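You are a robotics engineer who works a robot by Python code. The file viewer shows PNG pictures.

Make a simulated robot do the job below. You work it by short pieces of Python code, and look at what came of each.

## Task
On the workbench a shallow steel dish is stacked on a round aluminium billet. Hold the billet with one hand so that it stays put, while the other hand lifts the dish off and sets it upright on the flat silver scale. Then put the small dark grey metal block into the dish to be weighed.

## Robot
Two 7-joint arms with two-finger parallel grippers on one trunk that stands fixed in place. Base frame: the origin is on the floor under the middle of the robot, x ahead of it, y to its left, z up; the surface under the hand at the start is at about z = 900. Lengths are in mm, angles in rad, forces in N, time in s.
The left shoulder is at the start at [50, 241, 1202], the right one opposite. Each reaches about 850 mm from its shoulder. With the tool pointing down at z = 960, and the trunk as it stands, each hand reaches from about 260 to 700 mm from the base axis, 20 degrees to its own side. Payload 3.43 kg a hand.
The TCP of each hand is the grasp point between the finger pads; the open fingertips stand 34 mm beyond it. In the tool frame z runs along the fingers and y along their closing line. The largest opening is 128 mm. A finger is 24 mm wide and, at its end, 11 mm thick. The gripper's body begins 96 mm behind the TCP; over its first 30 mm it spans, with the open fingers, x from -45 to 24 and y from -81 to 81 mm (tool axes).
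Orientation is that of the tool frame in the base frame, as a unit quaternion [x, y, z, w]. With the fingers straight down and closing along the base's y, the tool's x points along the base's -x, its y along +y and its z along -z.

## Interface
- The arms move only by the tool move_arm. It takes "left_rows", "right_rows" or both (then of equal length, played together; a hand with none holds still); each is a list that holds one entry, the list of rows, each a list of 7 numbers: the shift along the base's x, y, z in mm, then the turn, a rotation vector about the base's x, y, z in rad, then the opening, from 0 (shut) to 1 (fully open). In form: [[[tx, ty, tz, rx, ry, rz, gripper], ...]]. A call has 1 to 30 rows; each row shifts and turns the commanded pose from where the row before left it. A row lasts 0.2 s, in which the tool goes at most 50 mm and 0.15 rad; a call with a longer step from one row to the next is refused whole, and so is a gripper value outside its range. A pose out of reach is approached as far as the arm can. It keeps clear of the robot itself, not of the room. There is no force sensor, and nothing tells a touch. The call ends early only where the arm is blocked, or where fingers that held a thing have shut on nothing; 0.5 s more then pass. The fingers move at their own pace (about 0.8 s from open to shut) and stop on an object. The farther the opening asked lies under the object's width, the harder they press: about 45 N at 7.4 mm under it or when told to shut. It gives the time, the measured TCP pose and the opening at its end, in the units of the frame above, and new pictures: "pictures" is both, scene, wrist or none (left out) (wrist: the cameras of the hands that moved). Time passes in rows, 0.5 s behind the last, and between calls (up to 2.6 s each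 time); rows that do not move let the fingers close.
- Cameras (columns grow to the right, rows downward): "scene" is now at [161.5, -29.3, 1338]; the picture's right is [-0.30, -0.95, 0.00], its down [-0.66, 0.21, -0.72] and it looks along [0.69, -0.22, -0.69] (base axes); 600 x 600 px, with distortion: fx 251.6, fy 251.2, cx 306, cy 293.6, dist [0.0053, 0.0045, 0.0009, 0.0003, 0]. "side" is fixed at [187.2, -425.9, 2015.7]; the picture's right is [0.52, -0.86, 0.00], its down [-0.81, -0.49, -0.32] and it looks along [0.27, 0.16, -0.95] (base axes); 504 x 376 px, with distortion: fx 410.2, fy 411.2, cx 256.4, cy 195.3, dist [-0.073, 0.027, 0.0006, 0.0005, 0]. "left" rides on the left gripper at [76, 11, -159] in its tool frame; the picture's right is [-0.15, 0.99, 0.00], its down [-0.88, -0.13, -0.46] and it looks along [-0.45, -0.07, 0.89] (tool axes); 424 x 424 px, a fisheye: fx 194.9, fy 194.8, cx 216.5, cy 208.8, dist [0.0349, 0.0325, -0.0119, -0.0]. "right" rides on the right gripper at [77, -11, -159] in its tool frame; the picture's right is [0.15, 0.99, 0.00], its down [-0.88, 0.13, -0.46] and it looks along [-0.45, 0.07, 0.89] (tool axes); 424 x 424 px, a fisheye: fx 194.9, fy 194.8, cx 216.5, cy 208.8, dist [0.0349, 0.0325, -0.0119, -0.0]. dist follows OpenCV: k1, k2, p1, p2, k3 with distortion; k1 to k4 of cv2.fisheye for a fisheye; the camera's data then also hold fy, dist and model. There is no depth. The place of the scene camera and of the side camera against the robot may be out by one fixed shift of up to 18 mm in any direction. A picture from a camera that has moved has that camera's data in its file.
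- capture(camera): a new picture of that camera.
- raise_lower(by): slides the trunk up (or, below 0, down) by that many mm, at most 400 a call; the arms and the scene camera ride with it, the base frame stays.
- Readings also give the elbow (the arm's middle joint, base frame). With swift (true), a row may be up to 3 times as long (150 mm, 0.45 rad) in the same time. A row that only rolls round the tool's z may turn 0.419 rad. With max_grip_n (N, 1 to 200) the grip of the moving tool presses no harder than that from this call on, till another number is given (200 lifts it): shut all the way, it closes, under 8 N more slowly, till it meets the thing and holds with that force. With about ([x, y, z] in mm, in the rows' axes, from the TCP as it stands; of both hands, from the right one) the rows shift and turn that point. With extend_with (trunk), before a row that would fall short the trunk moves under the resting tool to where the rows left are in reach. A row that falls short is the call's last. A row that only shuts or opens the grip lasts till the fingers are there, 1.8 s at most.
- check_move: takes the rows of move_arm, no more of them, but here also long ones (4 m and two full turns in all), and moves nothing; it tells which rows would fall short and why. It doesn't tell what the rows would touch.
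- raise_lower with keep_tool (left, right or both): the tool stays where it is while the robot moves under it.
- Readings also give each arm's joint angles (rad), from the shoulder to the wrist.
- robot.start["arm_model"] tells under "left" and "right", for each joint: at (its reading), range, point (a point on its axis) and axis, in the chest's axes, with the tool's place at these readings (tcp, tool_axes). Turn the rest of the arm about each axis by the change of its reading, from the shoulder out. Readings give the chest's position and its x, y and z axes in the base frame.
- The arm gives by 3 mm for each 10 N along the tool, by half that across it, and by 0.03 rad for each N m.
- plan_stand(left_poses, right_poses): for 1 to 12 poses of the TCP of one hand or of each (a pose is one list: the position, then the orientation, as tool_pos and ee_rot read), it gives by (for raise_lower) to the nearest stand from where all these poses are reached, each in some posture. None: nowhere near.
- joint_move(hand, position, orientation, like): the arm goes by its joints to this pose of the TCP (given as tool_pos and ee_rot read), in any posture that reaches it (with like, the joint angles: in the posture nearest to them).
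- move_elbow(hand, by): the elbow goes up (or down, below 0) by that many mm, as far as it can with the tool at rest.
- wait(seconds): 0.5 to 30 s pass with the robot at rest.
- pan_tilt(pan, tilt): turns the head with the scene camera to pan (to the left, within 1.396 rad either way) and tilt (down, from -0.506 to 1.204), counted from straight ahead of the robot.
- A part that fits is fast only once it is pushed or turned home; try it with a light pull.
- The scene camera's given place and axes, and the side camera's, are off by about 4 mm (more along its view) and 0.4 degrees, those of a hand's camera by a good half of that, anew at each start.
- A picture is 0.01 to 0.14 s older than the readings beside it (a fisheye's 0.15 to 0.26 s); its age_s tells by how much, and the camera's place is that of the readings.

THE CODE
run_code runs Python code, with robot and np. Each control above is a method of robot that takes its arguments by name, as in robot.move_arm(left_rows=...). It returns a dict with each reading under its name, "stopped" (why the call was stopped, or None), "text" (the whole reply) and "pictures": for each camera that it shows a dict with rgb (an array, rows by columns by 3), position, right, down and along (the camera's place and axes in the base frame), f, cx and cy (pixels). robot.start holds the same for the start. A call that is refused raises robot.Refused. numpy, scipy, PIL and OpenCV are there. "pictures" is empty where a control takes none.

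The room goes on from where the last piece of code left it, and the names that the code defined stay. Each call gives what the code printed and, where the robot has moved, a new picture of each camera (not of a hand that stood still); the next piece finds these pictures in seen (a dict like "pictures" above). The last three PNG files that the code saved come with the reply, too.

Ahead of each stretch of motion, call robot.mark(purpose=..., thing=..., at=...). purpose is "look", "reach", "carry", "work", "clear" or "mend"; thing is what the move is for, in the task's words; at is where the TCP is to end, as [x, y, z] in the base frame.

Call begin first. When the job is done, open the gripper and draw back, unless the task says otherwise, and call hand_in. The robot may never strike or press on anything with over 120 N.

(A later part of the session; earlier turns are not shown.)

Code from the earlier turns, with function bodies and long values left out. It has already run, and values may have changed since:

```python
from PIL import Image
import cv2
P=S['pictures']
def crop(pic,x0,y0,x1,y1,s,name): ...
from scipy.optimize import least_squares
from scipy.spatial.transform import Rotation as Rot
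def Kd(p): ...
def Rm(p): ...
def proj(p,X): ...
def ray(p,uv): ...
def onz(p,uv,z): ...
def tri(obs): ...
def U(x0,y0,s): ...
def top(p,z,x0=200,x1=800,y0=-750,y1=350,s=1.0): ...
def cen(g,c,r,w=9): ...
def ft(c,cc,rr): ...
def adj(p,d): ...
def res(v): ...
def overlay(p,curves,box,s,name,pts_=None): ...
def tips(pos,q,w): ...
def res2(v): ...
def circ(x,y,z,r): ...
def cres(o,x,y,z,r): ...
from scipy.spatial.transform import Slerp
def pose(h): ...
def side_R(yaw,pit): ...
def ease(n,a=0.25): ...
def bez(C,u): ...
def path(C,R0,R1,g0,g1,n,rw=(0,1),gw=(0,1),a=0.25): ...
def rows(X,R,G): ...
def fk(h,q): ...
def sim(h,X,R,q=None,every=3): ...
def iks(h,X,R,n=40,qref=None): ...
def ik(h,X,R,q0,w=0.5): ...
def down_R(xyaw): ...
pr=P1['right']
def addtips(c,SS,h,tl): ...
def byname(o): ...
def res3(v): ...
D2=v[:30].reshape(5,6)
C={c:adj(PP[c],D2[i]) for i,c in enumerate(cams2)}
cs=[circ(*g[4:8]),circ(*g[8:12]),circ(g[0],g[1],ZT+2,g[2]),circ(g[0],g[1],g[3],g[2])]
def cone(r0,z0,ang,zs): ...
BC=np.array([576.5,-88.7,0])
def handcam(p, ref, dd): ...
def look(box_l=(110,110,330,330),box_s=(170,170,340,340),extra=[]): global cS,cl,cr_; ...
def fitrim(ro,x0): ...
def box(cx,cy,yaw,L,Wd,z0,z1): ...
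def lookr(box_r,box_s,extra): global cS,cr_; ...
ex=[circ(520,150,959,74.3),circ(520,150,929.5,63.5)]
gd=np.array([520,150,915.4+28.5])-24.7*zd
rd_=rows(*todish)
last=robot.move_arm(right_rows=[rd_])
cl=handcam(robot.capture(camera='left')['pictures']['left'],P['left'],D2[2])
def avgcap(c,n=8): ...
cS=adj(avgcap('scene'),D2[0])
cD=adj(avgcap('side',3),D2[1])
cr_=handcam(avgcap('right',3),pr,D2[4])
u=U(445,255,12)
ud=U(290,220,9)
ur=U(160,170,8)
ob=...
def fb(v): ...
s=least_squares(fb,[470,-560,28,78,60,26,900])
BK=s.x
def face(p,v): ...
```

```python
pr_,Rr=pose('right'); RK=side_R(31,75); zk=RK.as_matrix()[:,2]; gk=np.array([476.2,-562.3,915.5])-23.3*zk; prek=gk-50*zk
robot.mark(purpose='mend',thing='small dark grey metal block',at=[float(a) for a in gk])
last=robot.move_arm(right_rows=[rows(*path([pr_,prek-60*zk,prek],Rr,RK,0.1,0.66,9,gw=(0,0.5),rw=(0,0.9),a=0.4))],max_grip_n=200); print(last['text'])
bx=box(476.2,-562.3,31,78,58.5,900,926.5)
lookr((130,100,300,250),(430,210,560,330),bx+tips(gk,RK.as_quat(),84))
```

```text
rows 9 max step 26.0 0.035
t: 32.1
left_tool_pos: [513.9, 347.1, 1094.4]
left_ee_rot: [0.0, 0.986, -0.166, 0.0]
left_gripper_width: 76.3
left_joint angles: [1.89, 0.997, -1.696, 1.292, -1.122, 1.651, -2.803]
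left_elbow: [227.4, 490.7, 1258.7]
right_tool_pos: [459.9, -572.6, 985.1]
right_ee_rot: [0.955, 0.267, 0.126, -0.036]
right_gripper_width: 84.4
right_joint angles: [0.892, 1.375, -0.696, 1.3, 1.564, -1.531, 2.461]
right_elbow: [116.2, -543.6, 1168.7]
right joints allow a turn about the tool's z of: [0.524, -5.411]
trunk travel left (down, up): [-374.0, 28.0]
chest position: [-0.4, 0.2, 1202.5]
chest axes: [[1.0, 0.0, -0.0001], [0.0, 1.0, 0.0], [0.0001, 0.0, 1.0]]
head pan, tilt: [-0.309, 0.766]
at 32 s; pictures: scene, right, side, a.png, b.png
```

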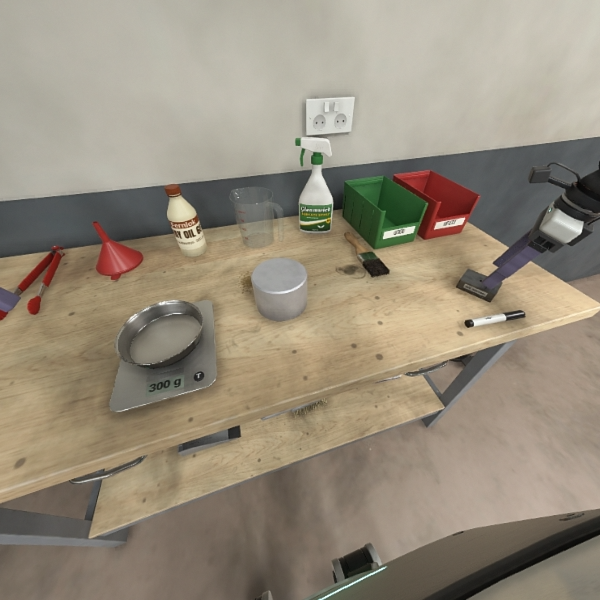

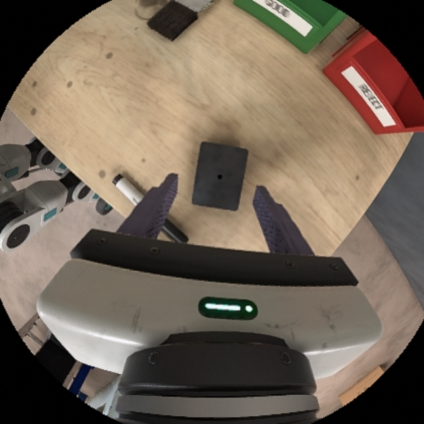

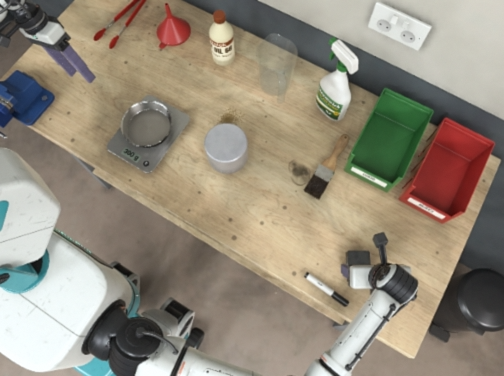

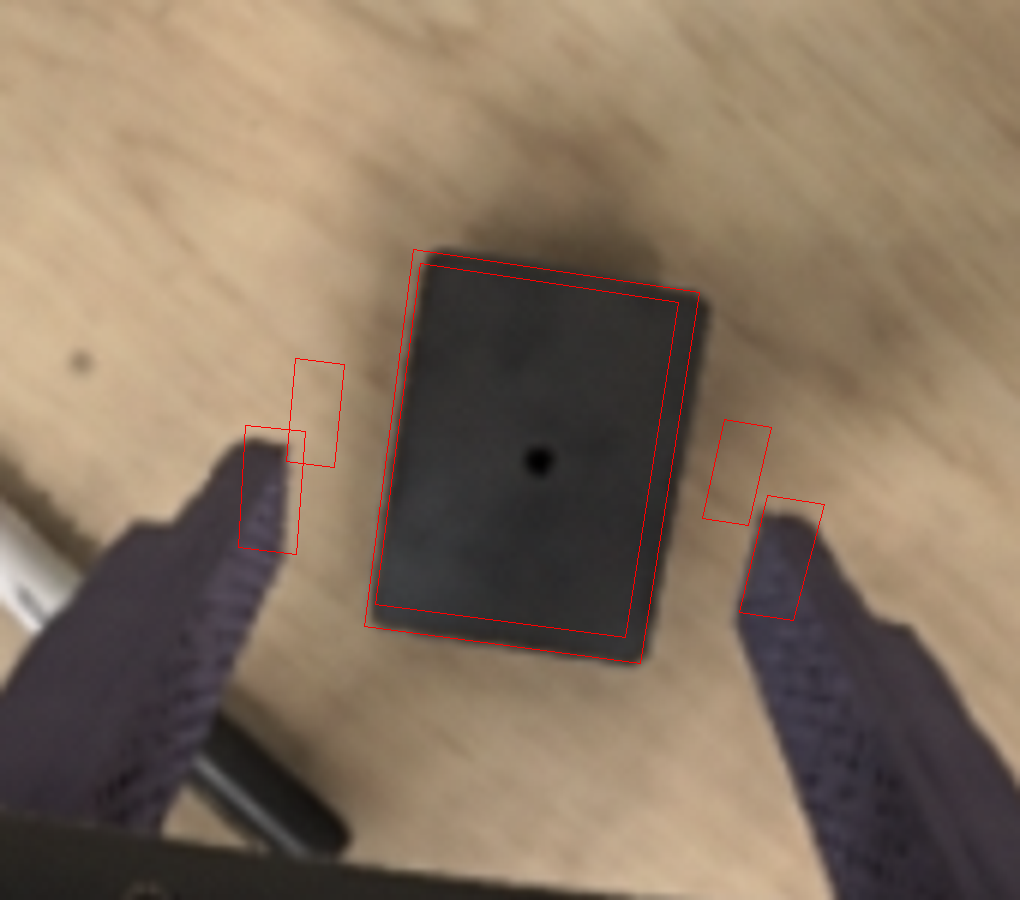

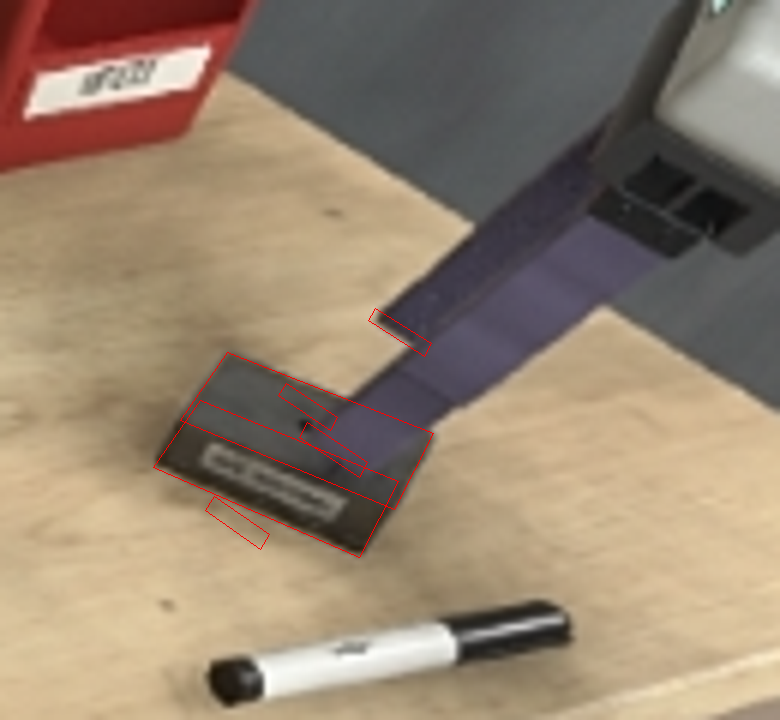

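```python
fw=np.array([np.cos(np.radians(31)),np.sin(np.radians(31)),0]); rt=np.array([fw[1],-fw[0],0])
gk=gk+2*fw+3*rt; pr_,Rr=pose('right')
robot.mark(purpose='mend',thing='small dark grey metal block',at=[float(a) for a in gk])
last=robot.move_arm(right_rows=[rows(*path([pr_,gk],RK,RK,0.66,0.66,5,a=0.5))+[[0,0,0,0,0,0,0.66],[0,0,0,0,0,0,0.0]]]); print(gk,last['t'],last['right_tool_pos'],last['right_ee_rot'],last['right_gripper_width'],last['stopped'])
grabK=last
i0=robot.capture(camera='right')['pictures']['right']; s0=robot.capture(camera='scene')['pictures']['scene']
robot.mark(purpose='mend',thing='small dark grey metal block',at=[float(a) for a in gk+[0,0,12]])
last=robot.move_arm(right_rows=[[[0,0,z,0,0,0,0] for z in(1.5,3,3,3,1.5)]]); print(last['t'],last['right_tool_pos'],last['right_ee_rot'],last['right_gripper_width'],last['stopped'])
i1=robot.capture(camera='right')['pictures']['right']; s1=robot.capture(camera='scene')['pictures']['scene']
def strip(ps,box_,s,name): Image.fromarray(np.hstack([np.array(overlay(p,[],box_,s,None)) for p in ps])).save(name)
strip([i0,i1],(160,135,275,250),6,'a.png');strip([s0,s1],(445,245,520,320),9,'b.png')
```

```text
rows 5 max step 15.3 0.0
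[ 474.29 -566.95  938.01] 34.5 [473.4, -566.7, 938.8] [0.955, 0.265, 0.126, -0.035] 60.0 None
36.6 [473.6, -565.5, 951.3] [0.955, 0.266, 0.125, -0.035] 60.0 None
at 37 s; pictures: scene, right, side, a.png, b.png
```

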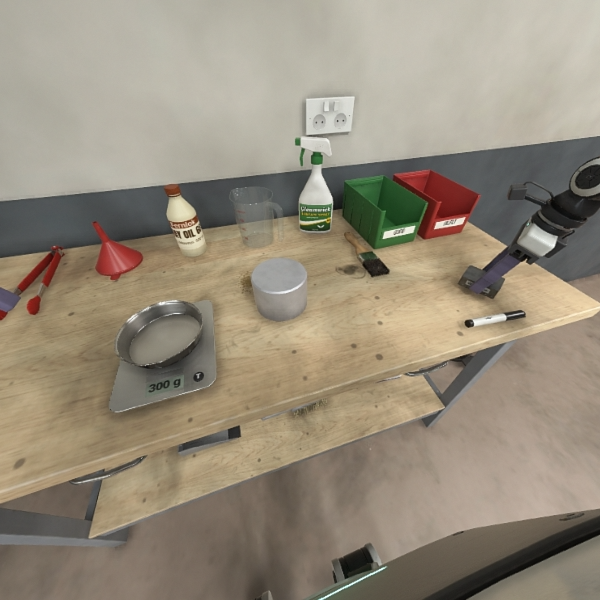

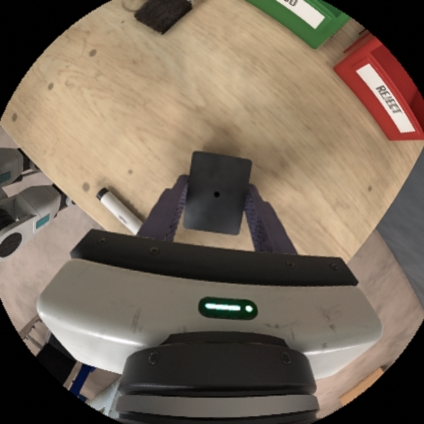

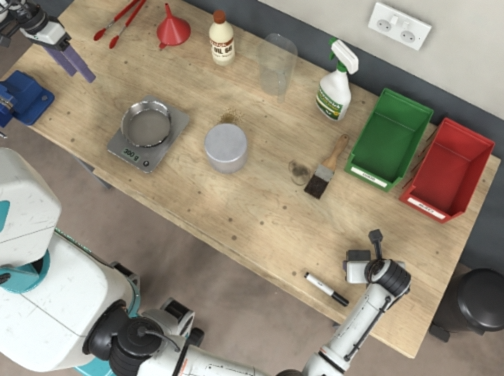

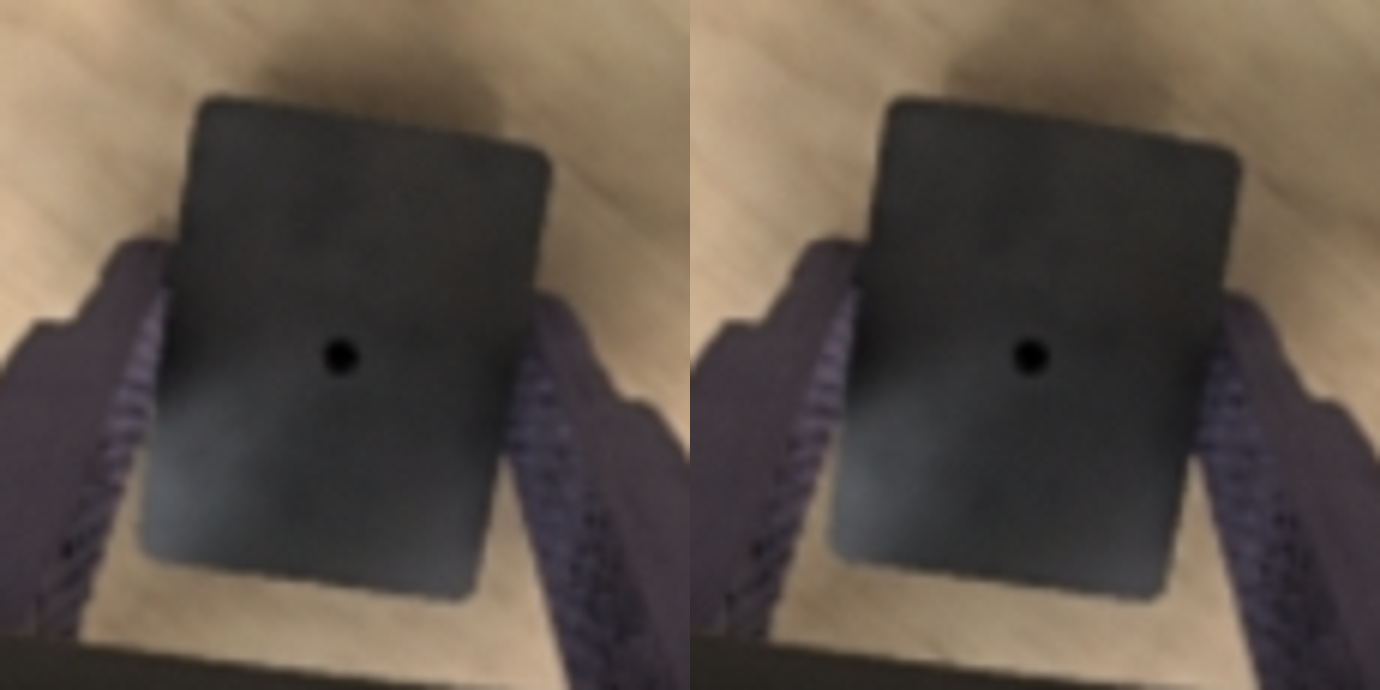

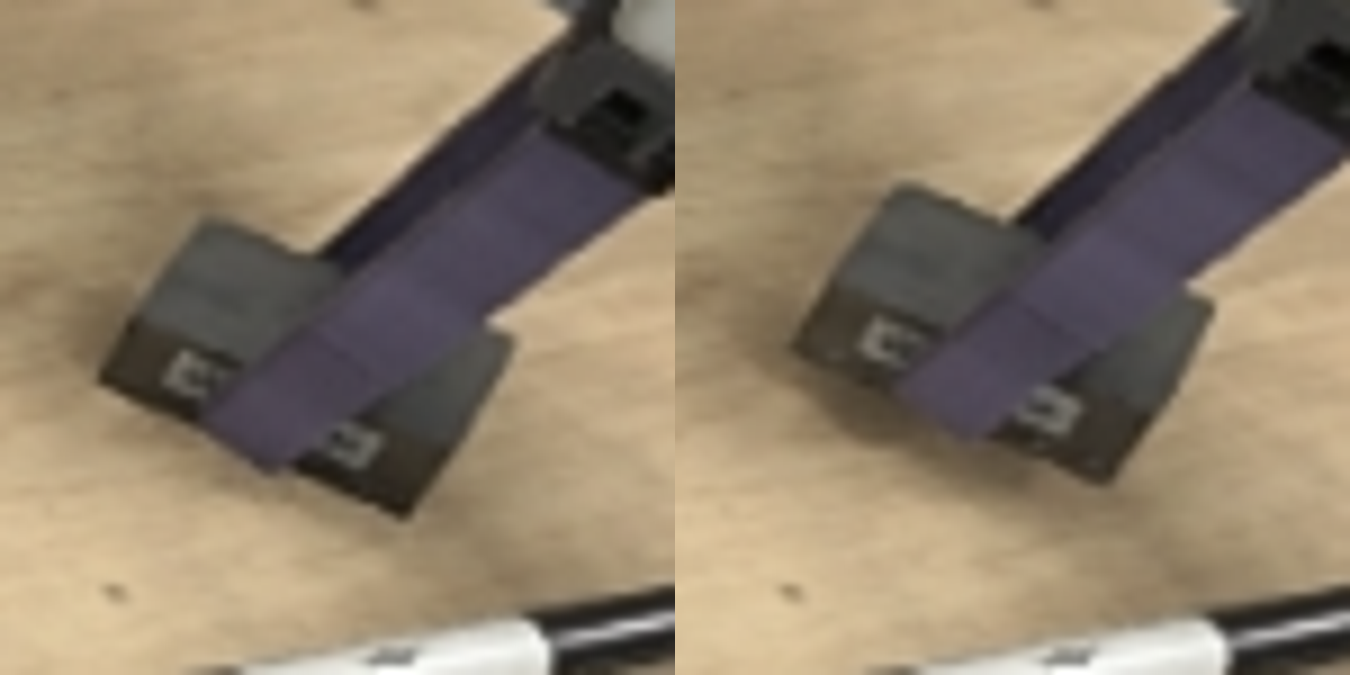

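```python
pr_,Rr=pose('right')
RD=side_R(100,75); zd=RD.as_matrix()[:,2]; RM=side_R(92,75)
mid=np.array([455,-5,1012.])
X,R,G=path([pr_,[465,-380,951],[425,-150,951],[455,-5,951]],RK,RM,0,0,30,a=0.25)
t=np.clip((np.arange(31)-8)/22,0,1); X[:,2]=pr_[2]+(mid[2]-pr_[2])*(3*t**2-2*t**3)
r1_=rows(X,R,G)
gd=np.array([519.5,150.5,916.3+28.5])-23.3*zd
X2,R2,G2=path([mid,[478,70,1014],gd+[0,0,47],gd+[0,0,47],gd+[0,0,8]],RM,RD,0,0,16,rw=(0,0.7),a=0.5)
print(robot.check_move(right_rows=[rows(X[::2],R[::2],G[::2])+rows(X2[::2],R2[::2],G2[::2])])['text'])
q=sim('right',X,R,every=3)
print('closest to billet axis',np.hypot(*(X[:,:2]-BC[:2]).T).min())
```

```text
rows 30 max step 23.3 0.043
rows 15 max step 46.5 0.087
rows 8 max step 36.1 0.038
every row is in reach
0 [ 474. -566.  951.] [ 0.84  1.32 -0.71  1.28  1.53 -1.46  2.47] err 0.0 elbow [ 127. -539. 1156.]
3 [ 473. -545.  951.] [ 0.83  1.34 -0.72  1.35  1.54 -1.45  2.5 ] err 0.0 elbow [ 124. -540. 1157.]
6 [ 469. -490.  951.] [ 0.81  1.34 -0.73  1.52  1.55 -1.44  2.56] err 0.0 elbow [ 122. -540. 1156.]
9 [ 463. -422.  952.] [ 0.81  1.3  -0.74  1.7   1.53 -1.46  2.63] err 0.0 elbow [ 130. -537. 1149.]
12 [ 457. -354.  957.] [ 0.85  1.22 -0.76  1.83  1.49 -1.51  2.7 ] err 0.0 elbow [ 152. -527. 1135.]
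15 [ 451. -285.  966.] [ 0.92  1.08 -0.8   1.92  1.45 -1.59  2.77] err 0.0 elbow [ 185. -509. 1119.]
18 [ 446. -217.  978.] [ 1.    0.92 -0.85  1.95  1.43 -1.67  2.83] err 0.0 elbow [ 227. -478. 1107.]
21 [ 444. -148.  990.] [ 1.09  0.73 -0.91  1.93  1.41 -1.73  2.86] err 0.0 elbow [ 271. -435. 1102.]
24 [ 446.  -80. 1001.] [ 1.17  0.52 -0.98  1.84  1.39 -1.76  2.86] err 0.0 elbow [ 310. -382. 1105.]
27 [ 451.  -26. 1009.] [ 1.23  0.36 -1.02  1.71  1.38 -1.77  2.8 ] err 0.0 elbow [ 334. -334. 1113.]
30 [ 455.   -5. 1012.] [ 1.25  0.29 -1.04  1.65  1.37 -1.77  2.77] err 0.0 elbow [ 341. -315. 1118.]
closest to billet axis 131.19178953646747
at 37 s; pictures: scene, side
```

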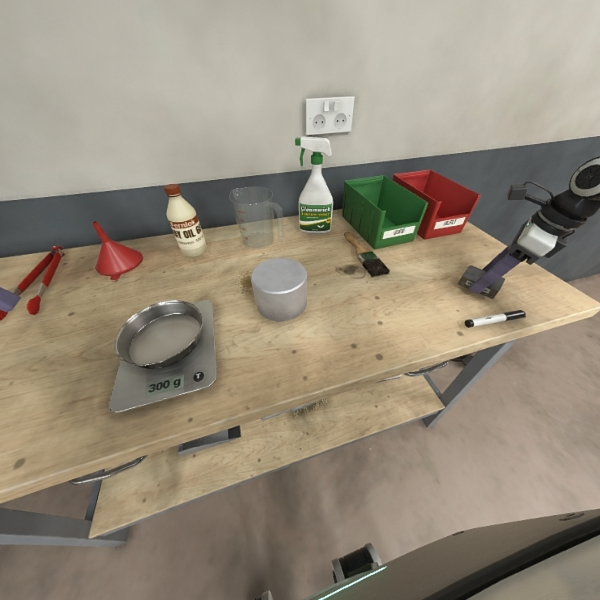

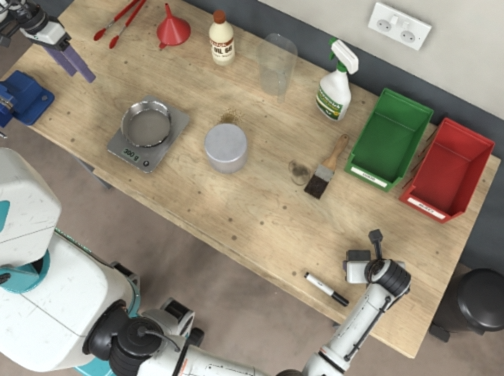

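```python
robot.mark(purpose='carry',thing='small dark grey metal block',at=[float(a) for a in gd])
last=robot.move_arm(right_rows=[r1_]); print(last['text'])
i2=robot.capture(camera='right')['pictures']['right']; s2=robot.capture(camera='scene')['pictures']['scene']
strip([i0,i2],(160,135,275,250),6,'a.png');crop(s2,110,250,290,400,5,'b.png')
```

```text
t: 43.1
left_tool_pos: [514.7, 345.4, 1092.2]
left_ee_rot: [0.0, 0.986, -0.166, 0.0]
left_gripper_width: 76.3
left_joint angles: [1.892, 0.997, -1.696, 1.292, -1.122, 1.653, -2.803]
left_elbow: [227.4, 490.7, 1258.7]
right_tool_pos: [454.4, -7.1, 1011.9]
right_ee_rot: [0.687, 0.715, 0.09, -0.096]
right_gripper_width: 60.0
right_joint angles: [1.264, 0.305, -1.047, 1.648, 1.391, -1.759, 2.768]
right_elbow: [340.7, -317.0, 1119.9]
right joints allow a turn about the tool's z of: [0.175, -5.76]
trunk travel left (down, up): [-374.0, 28.0]
chest position: [-0.0, 0.3, 1201.3]
chest axes: [[1.0, 0.0, -0.0007], [0.0, 1.0, 0.0], [0.0007, 0.0, 1.0]]
head pan, tilt: [-0.309, 0.766]
at 43 s; pictures: scene, right, side, a.png, b.png
```

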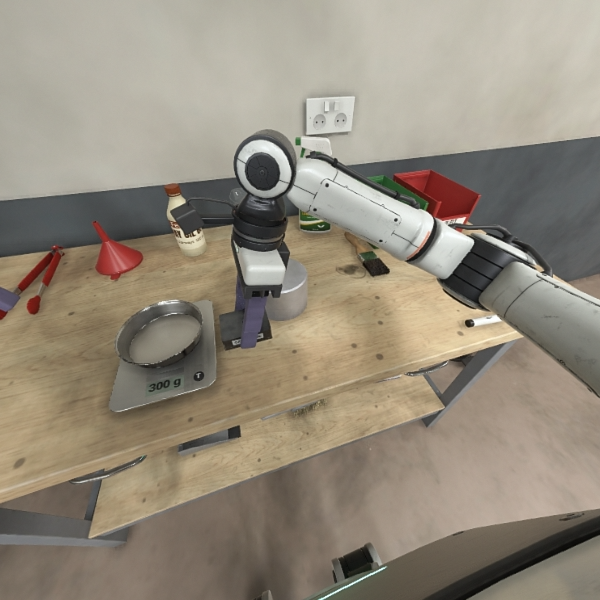

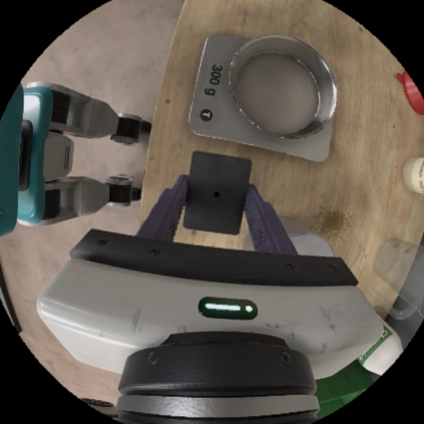

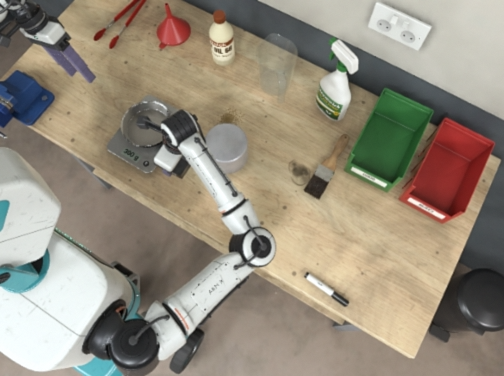

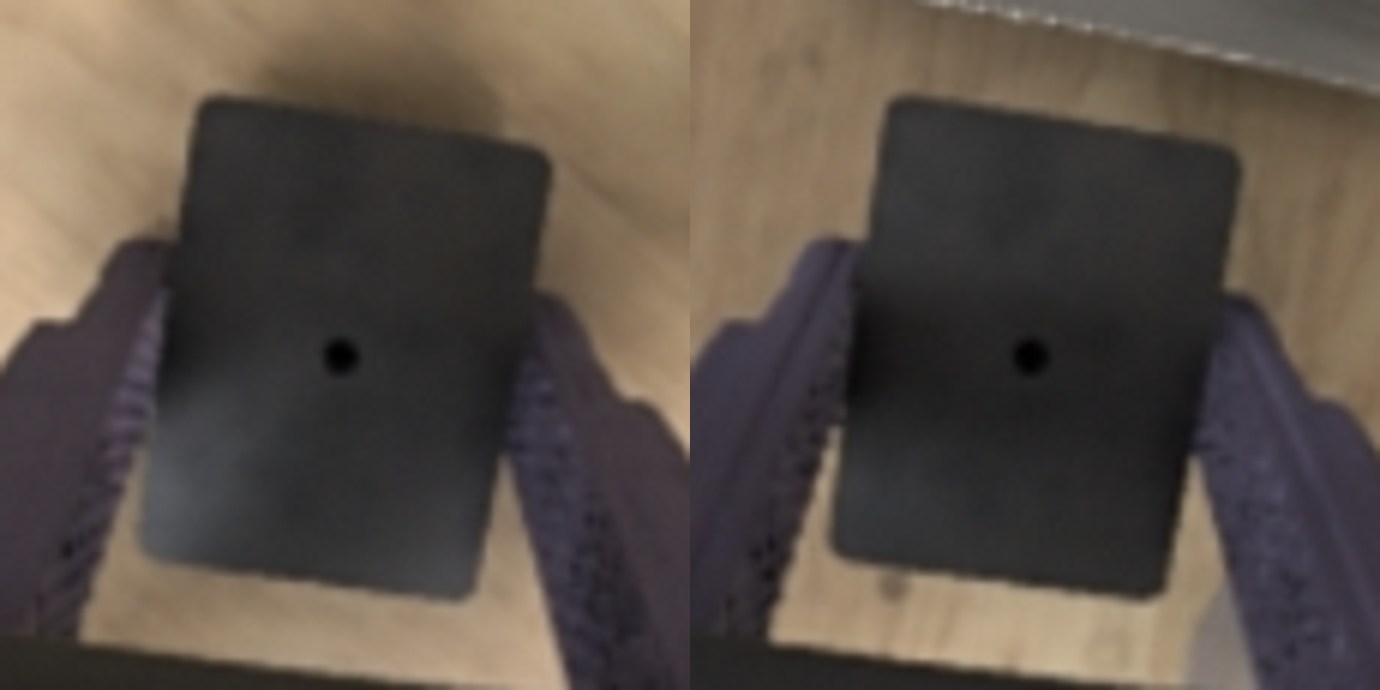

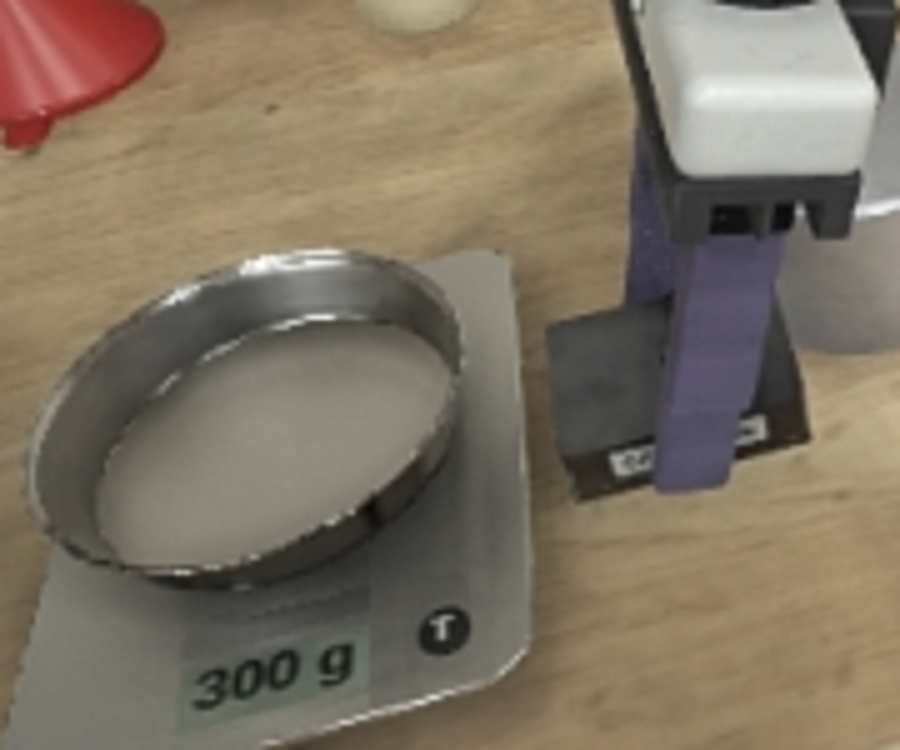

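```python
n=22; i=np.arange(n+1)
ss=lambda t:(lambda u:3*u**2-2*u**3)(np.clip(t,0,1))
sx=ss(i/12); sz=ss((i-10)/12)
tgt=np.r_[gd[:2],967.5]
X=np.c_[mid[0]+(tgt[0]-mid[0])*sx,mid[1]-1+(tgt[1]-mid[1]+1)*sx,mid[2]+(tgt[2]-mid[2])*sz]
R=Slerp([0,1],Rot.concatenate([RM,RD]))(sx)
robot.mark(purpose='carry',thing='small dark grey metal block',at=[float(a) for a in tgt])
last=robot.move_arm(right_rows=[rows(X,R,np.zeros(n+1))]); print(tgt,last['text'])
i3=robot.capture(camera='right')['pictures']['right']; s3_=robot.capture(camera='scene')['pictures']['scene']
crop(i3,110,100,310,260,5,'a.png');crop(s3_,100,270,240,420,6,'b.png')
```

```text
rows 22 max step 20.3 0.017
[520.55 144.56 967.5 ] t: 47.6
left_tool_pos: [514.5, 345.4, 1091.9]
left_ee_rot: [0.0, 0.986, -0.166, 0.0]
left_gripper_width: 76.3
left_joint angles: [1.89, 0.997, -1.696, 1.292, -1.124, 1.649, -2.803]
left_elbow: [227.4, 490.7, 1258.7]
right_tool_pos: [520.4, 144.6, 970.3]
right_ee_rot: [0.635, 0.761, 0.085, -0.101]
right_gripper_width: 60.0
right_joint angles: [1.379, -0.251, -1.15, 0.777, 1.288, -1.566, 2.354]
right_elbow: [340.4, -142.9, 1153.0]
right joints allow a turn about the tool's z of: [0.524, -5.236]
trunk travel left (down, up): [-374.0, 28.0]
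chest position: [0.2, -0.5, 1202.7]
chest axes: [[1.0, 0.0, -0.0005], [0.0, 1.0, 0.0], [0.0005, 0.0, 1.0]]
head pan, tilt: [-0.309, 0.766]
at 48 s; pictures: scene, right, side, a.png, b.png
```

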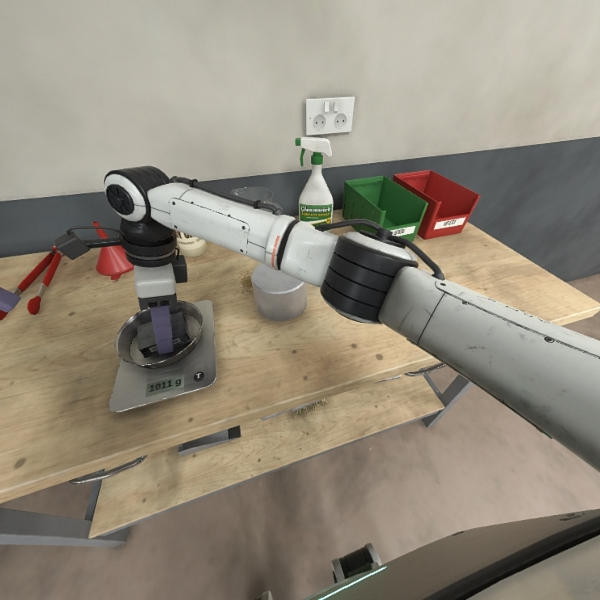

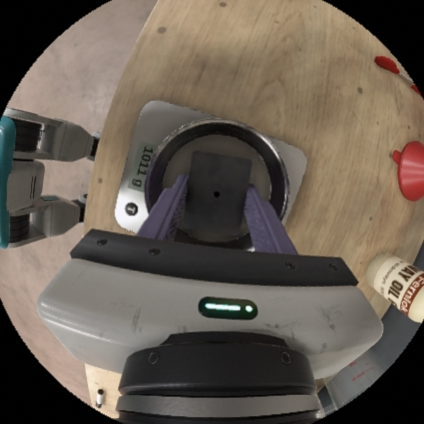

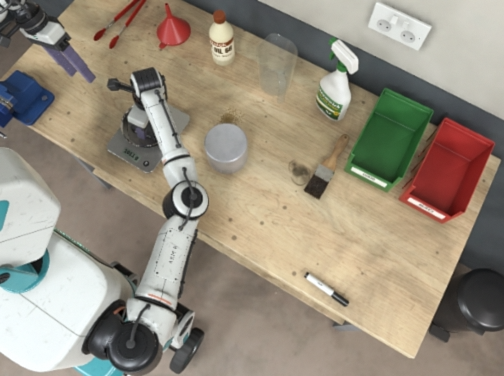

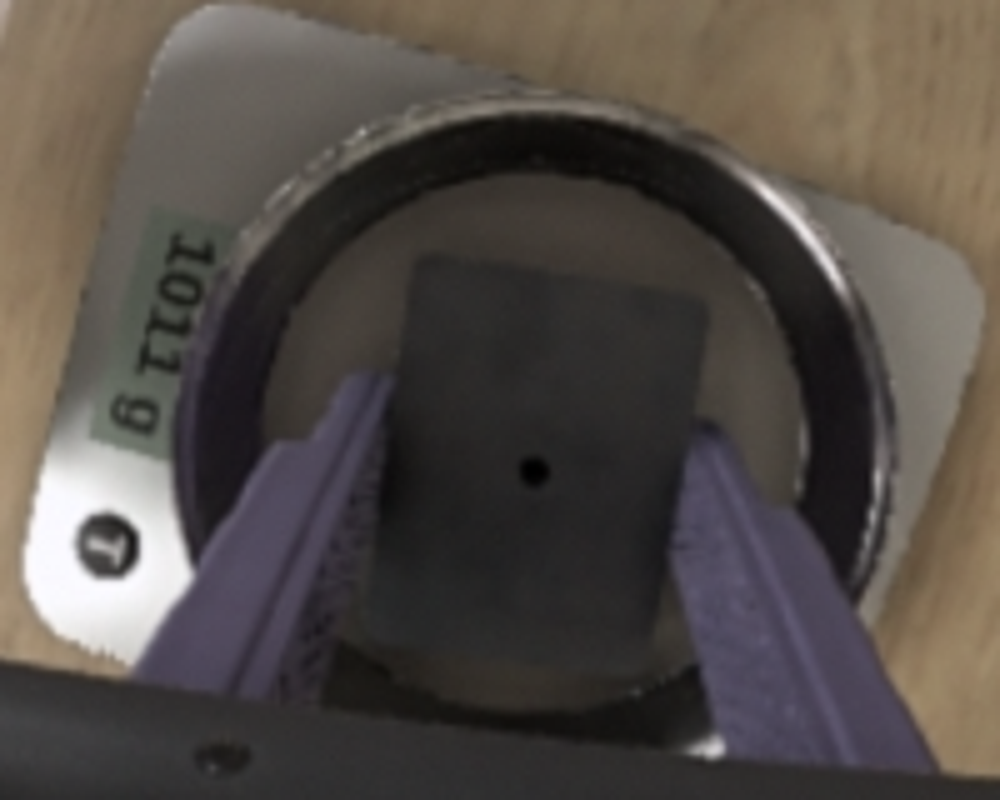

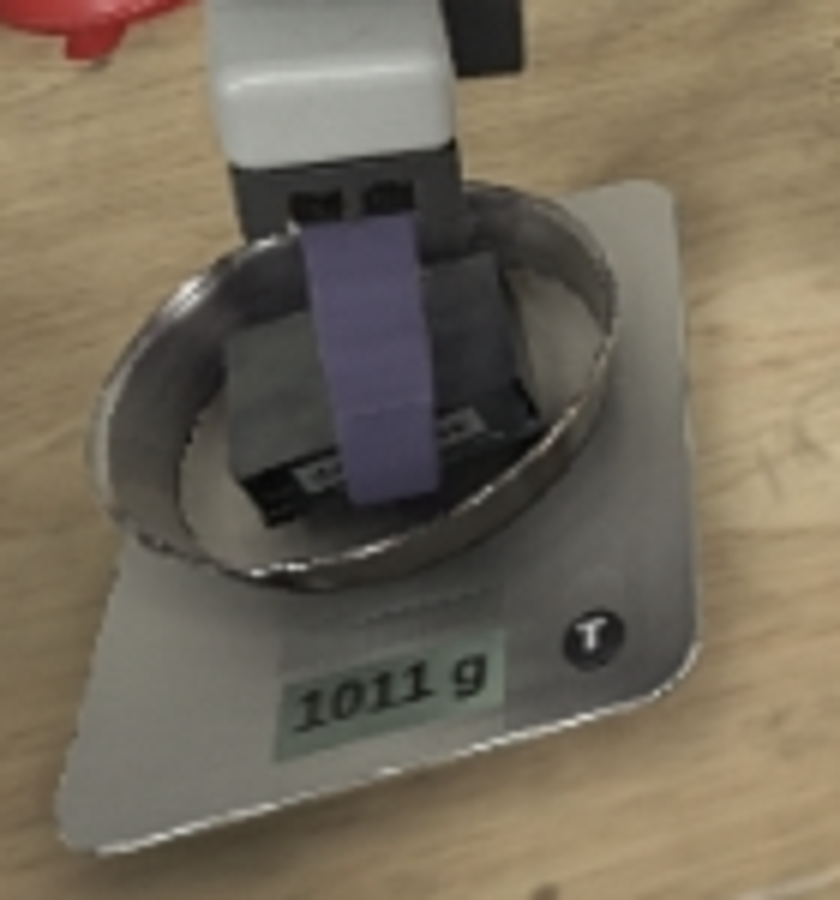

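```python
pr_,Rr=pose('right'); away=np.array([480,10,1110.])
r_=[[0,0,1,0,0,0,0.6],[0,0,0,0,0,0,0.6],[0,0,0,0,0,0,0.6]]+rows(*path([pr_,pr_-100*zd,pr_-130*zd,away],RD,RD,0.6,1.0,11,gw=(0.45,0.95),a=0.45))
ck=robot.check_move(right_rows=[r_])['text']; print(ck); assert 'every row' in ck
robot.mark(purpose='clear',thing='small dark grey metal block',at=[float(a) for a in away])
last=robot.move_arm(right_rows=[r_]); print(last['text'])
sF=robot.capture(camera='scene')['pictures']['scene']; dF=robot.capture(camera='side')['pictures']['side']
overlay(adj(sF,D2[0]),[ex[0],cs[2]],(100,245,320,420),5,'a.png')
strip([P['side'],dF],(0,0,504,376),1.6,'b.png')
```

```text
rows 11 max step 29.7 0.0
every row is in reach
t: 50.8
left_tool_pos: [514.2, 345.5, 1092.3]
left_ee_rot: [0.0, 0.986, -0.166, 0.0]
left_gripper_width: 76.3
left_joint angles: [1.899, 0.995, -1.707, 1.29, -1.117, 1.649, -2.805]
left_elbow: [226.3, 487.7, 1257.4]
right_tool_pos: [478.3, 9.5, 1106.5]
right_ee_rot: [0.638, 0.759, 0.082, -0.101]
right_gripper_width: 127.9
right_joint angles: [1.592, 0.223, -1.157, 1.372, 1.658, -1.766, 2.583]
right_elbow: [356.8, -291.9, 1214.9]
right joints allow a turn about the tool's z of: [0.349, -5.585]
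trunk travel left (down, up): [-374.0, 28.0]
chest position: [-0.6, 1.1, 1201.0]
chest axes: [[1.0, 0.0, -0.0002], [0.0, 1.0, -0.0001], [0.0002, 0.0001, 1.0]]
head pan, tilt: [-0.309, 0.766]
at 51 s; pictures: scene, right, side, a.png, b.png
```

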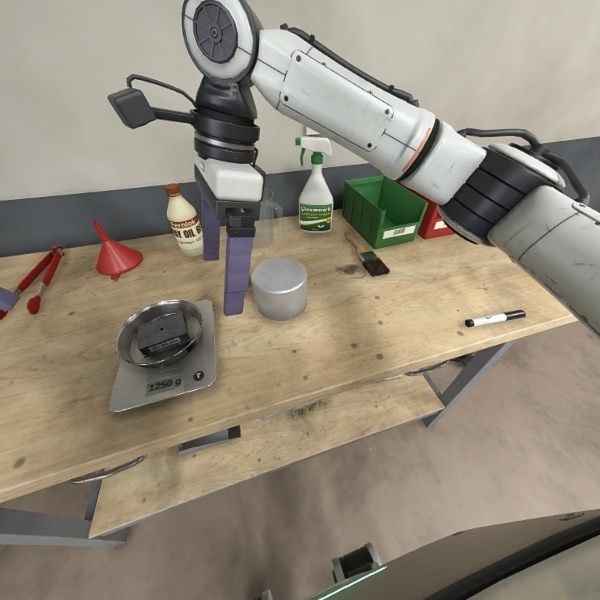

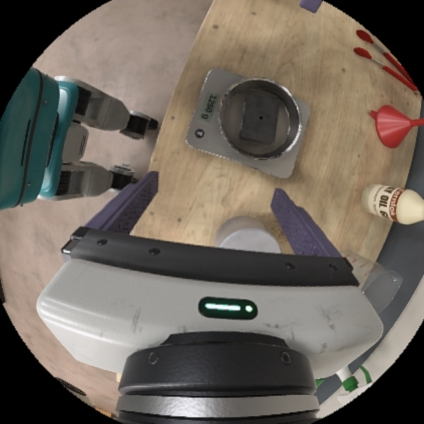

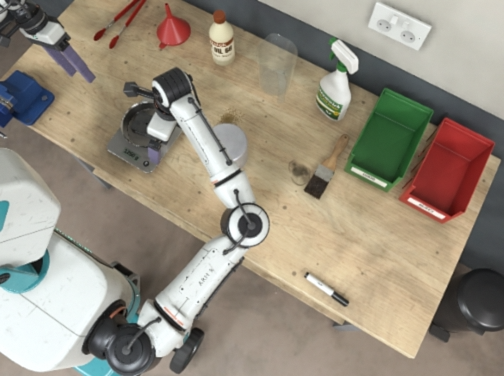

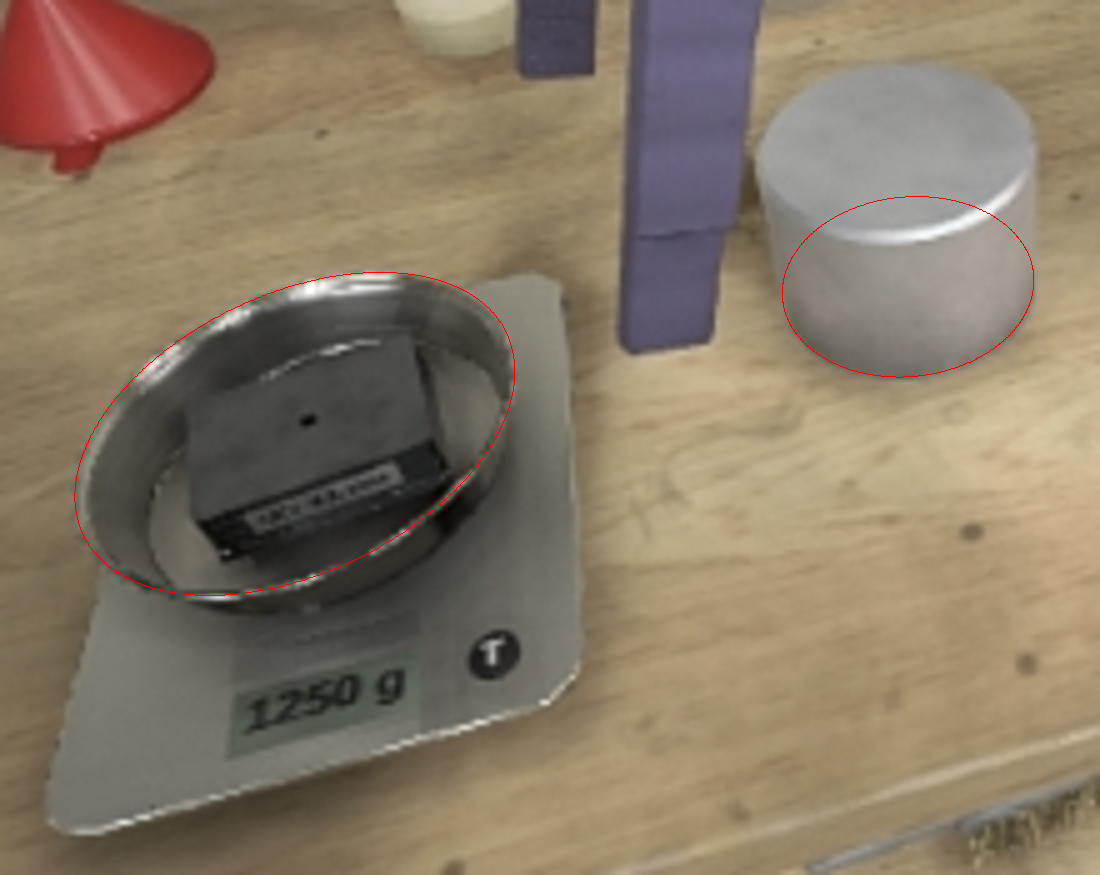

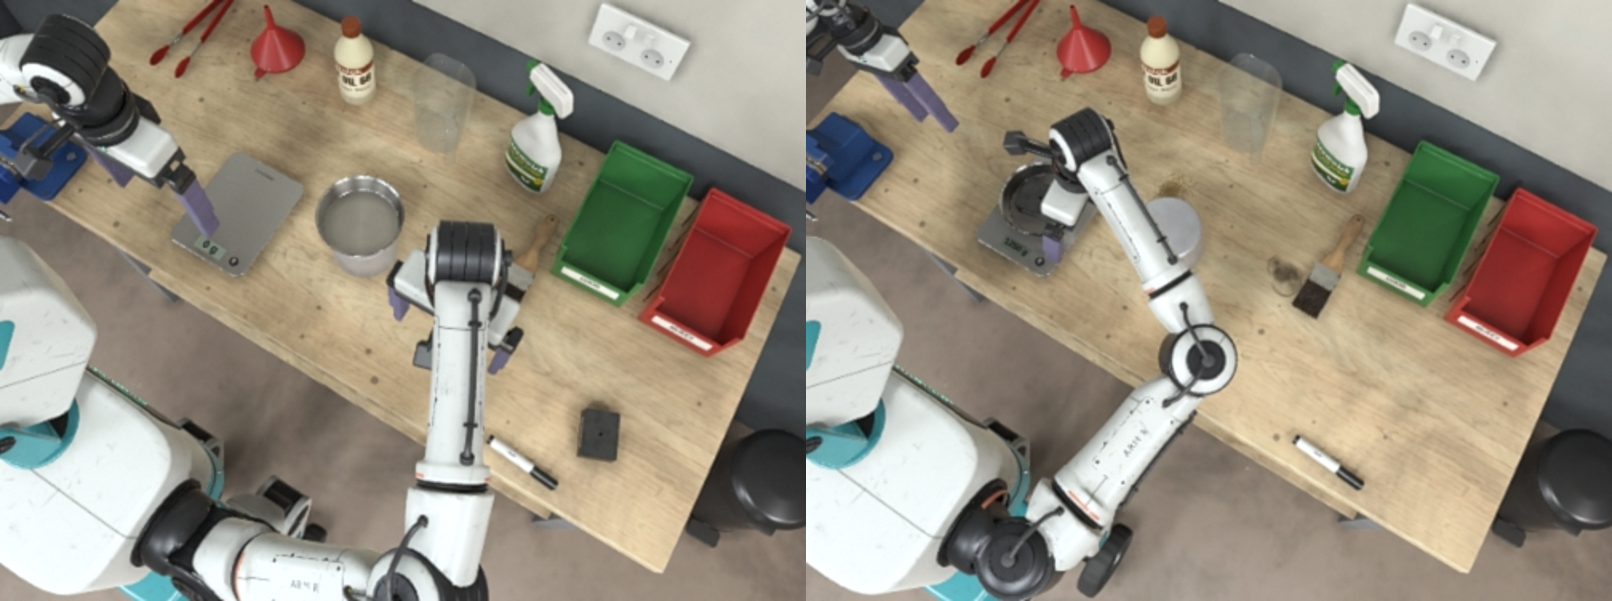

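Request:
hand_in()

```text
Handed in.
```

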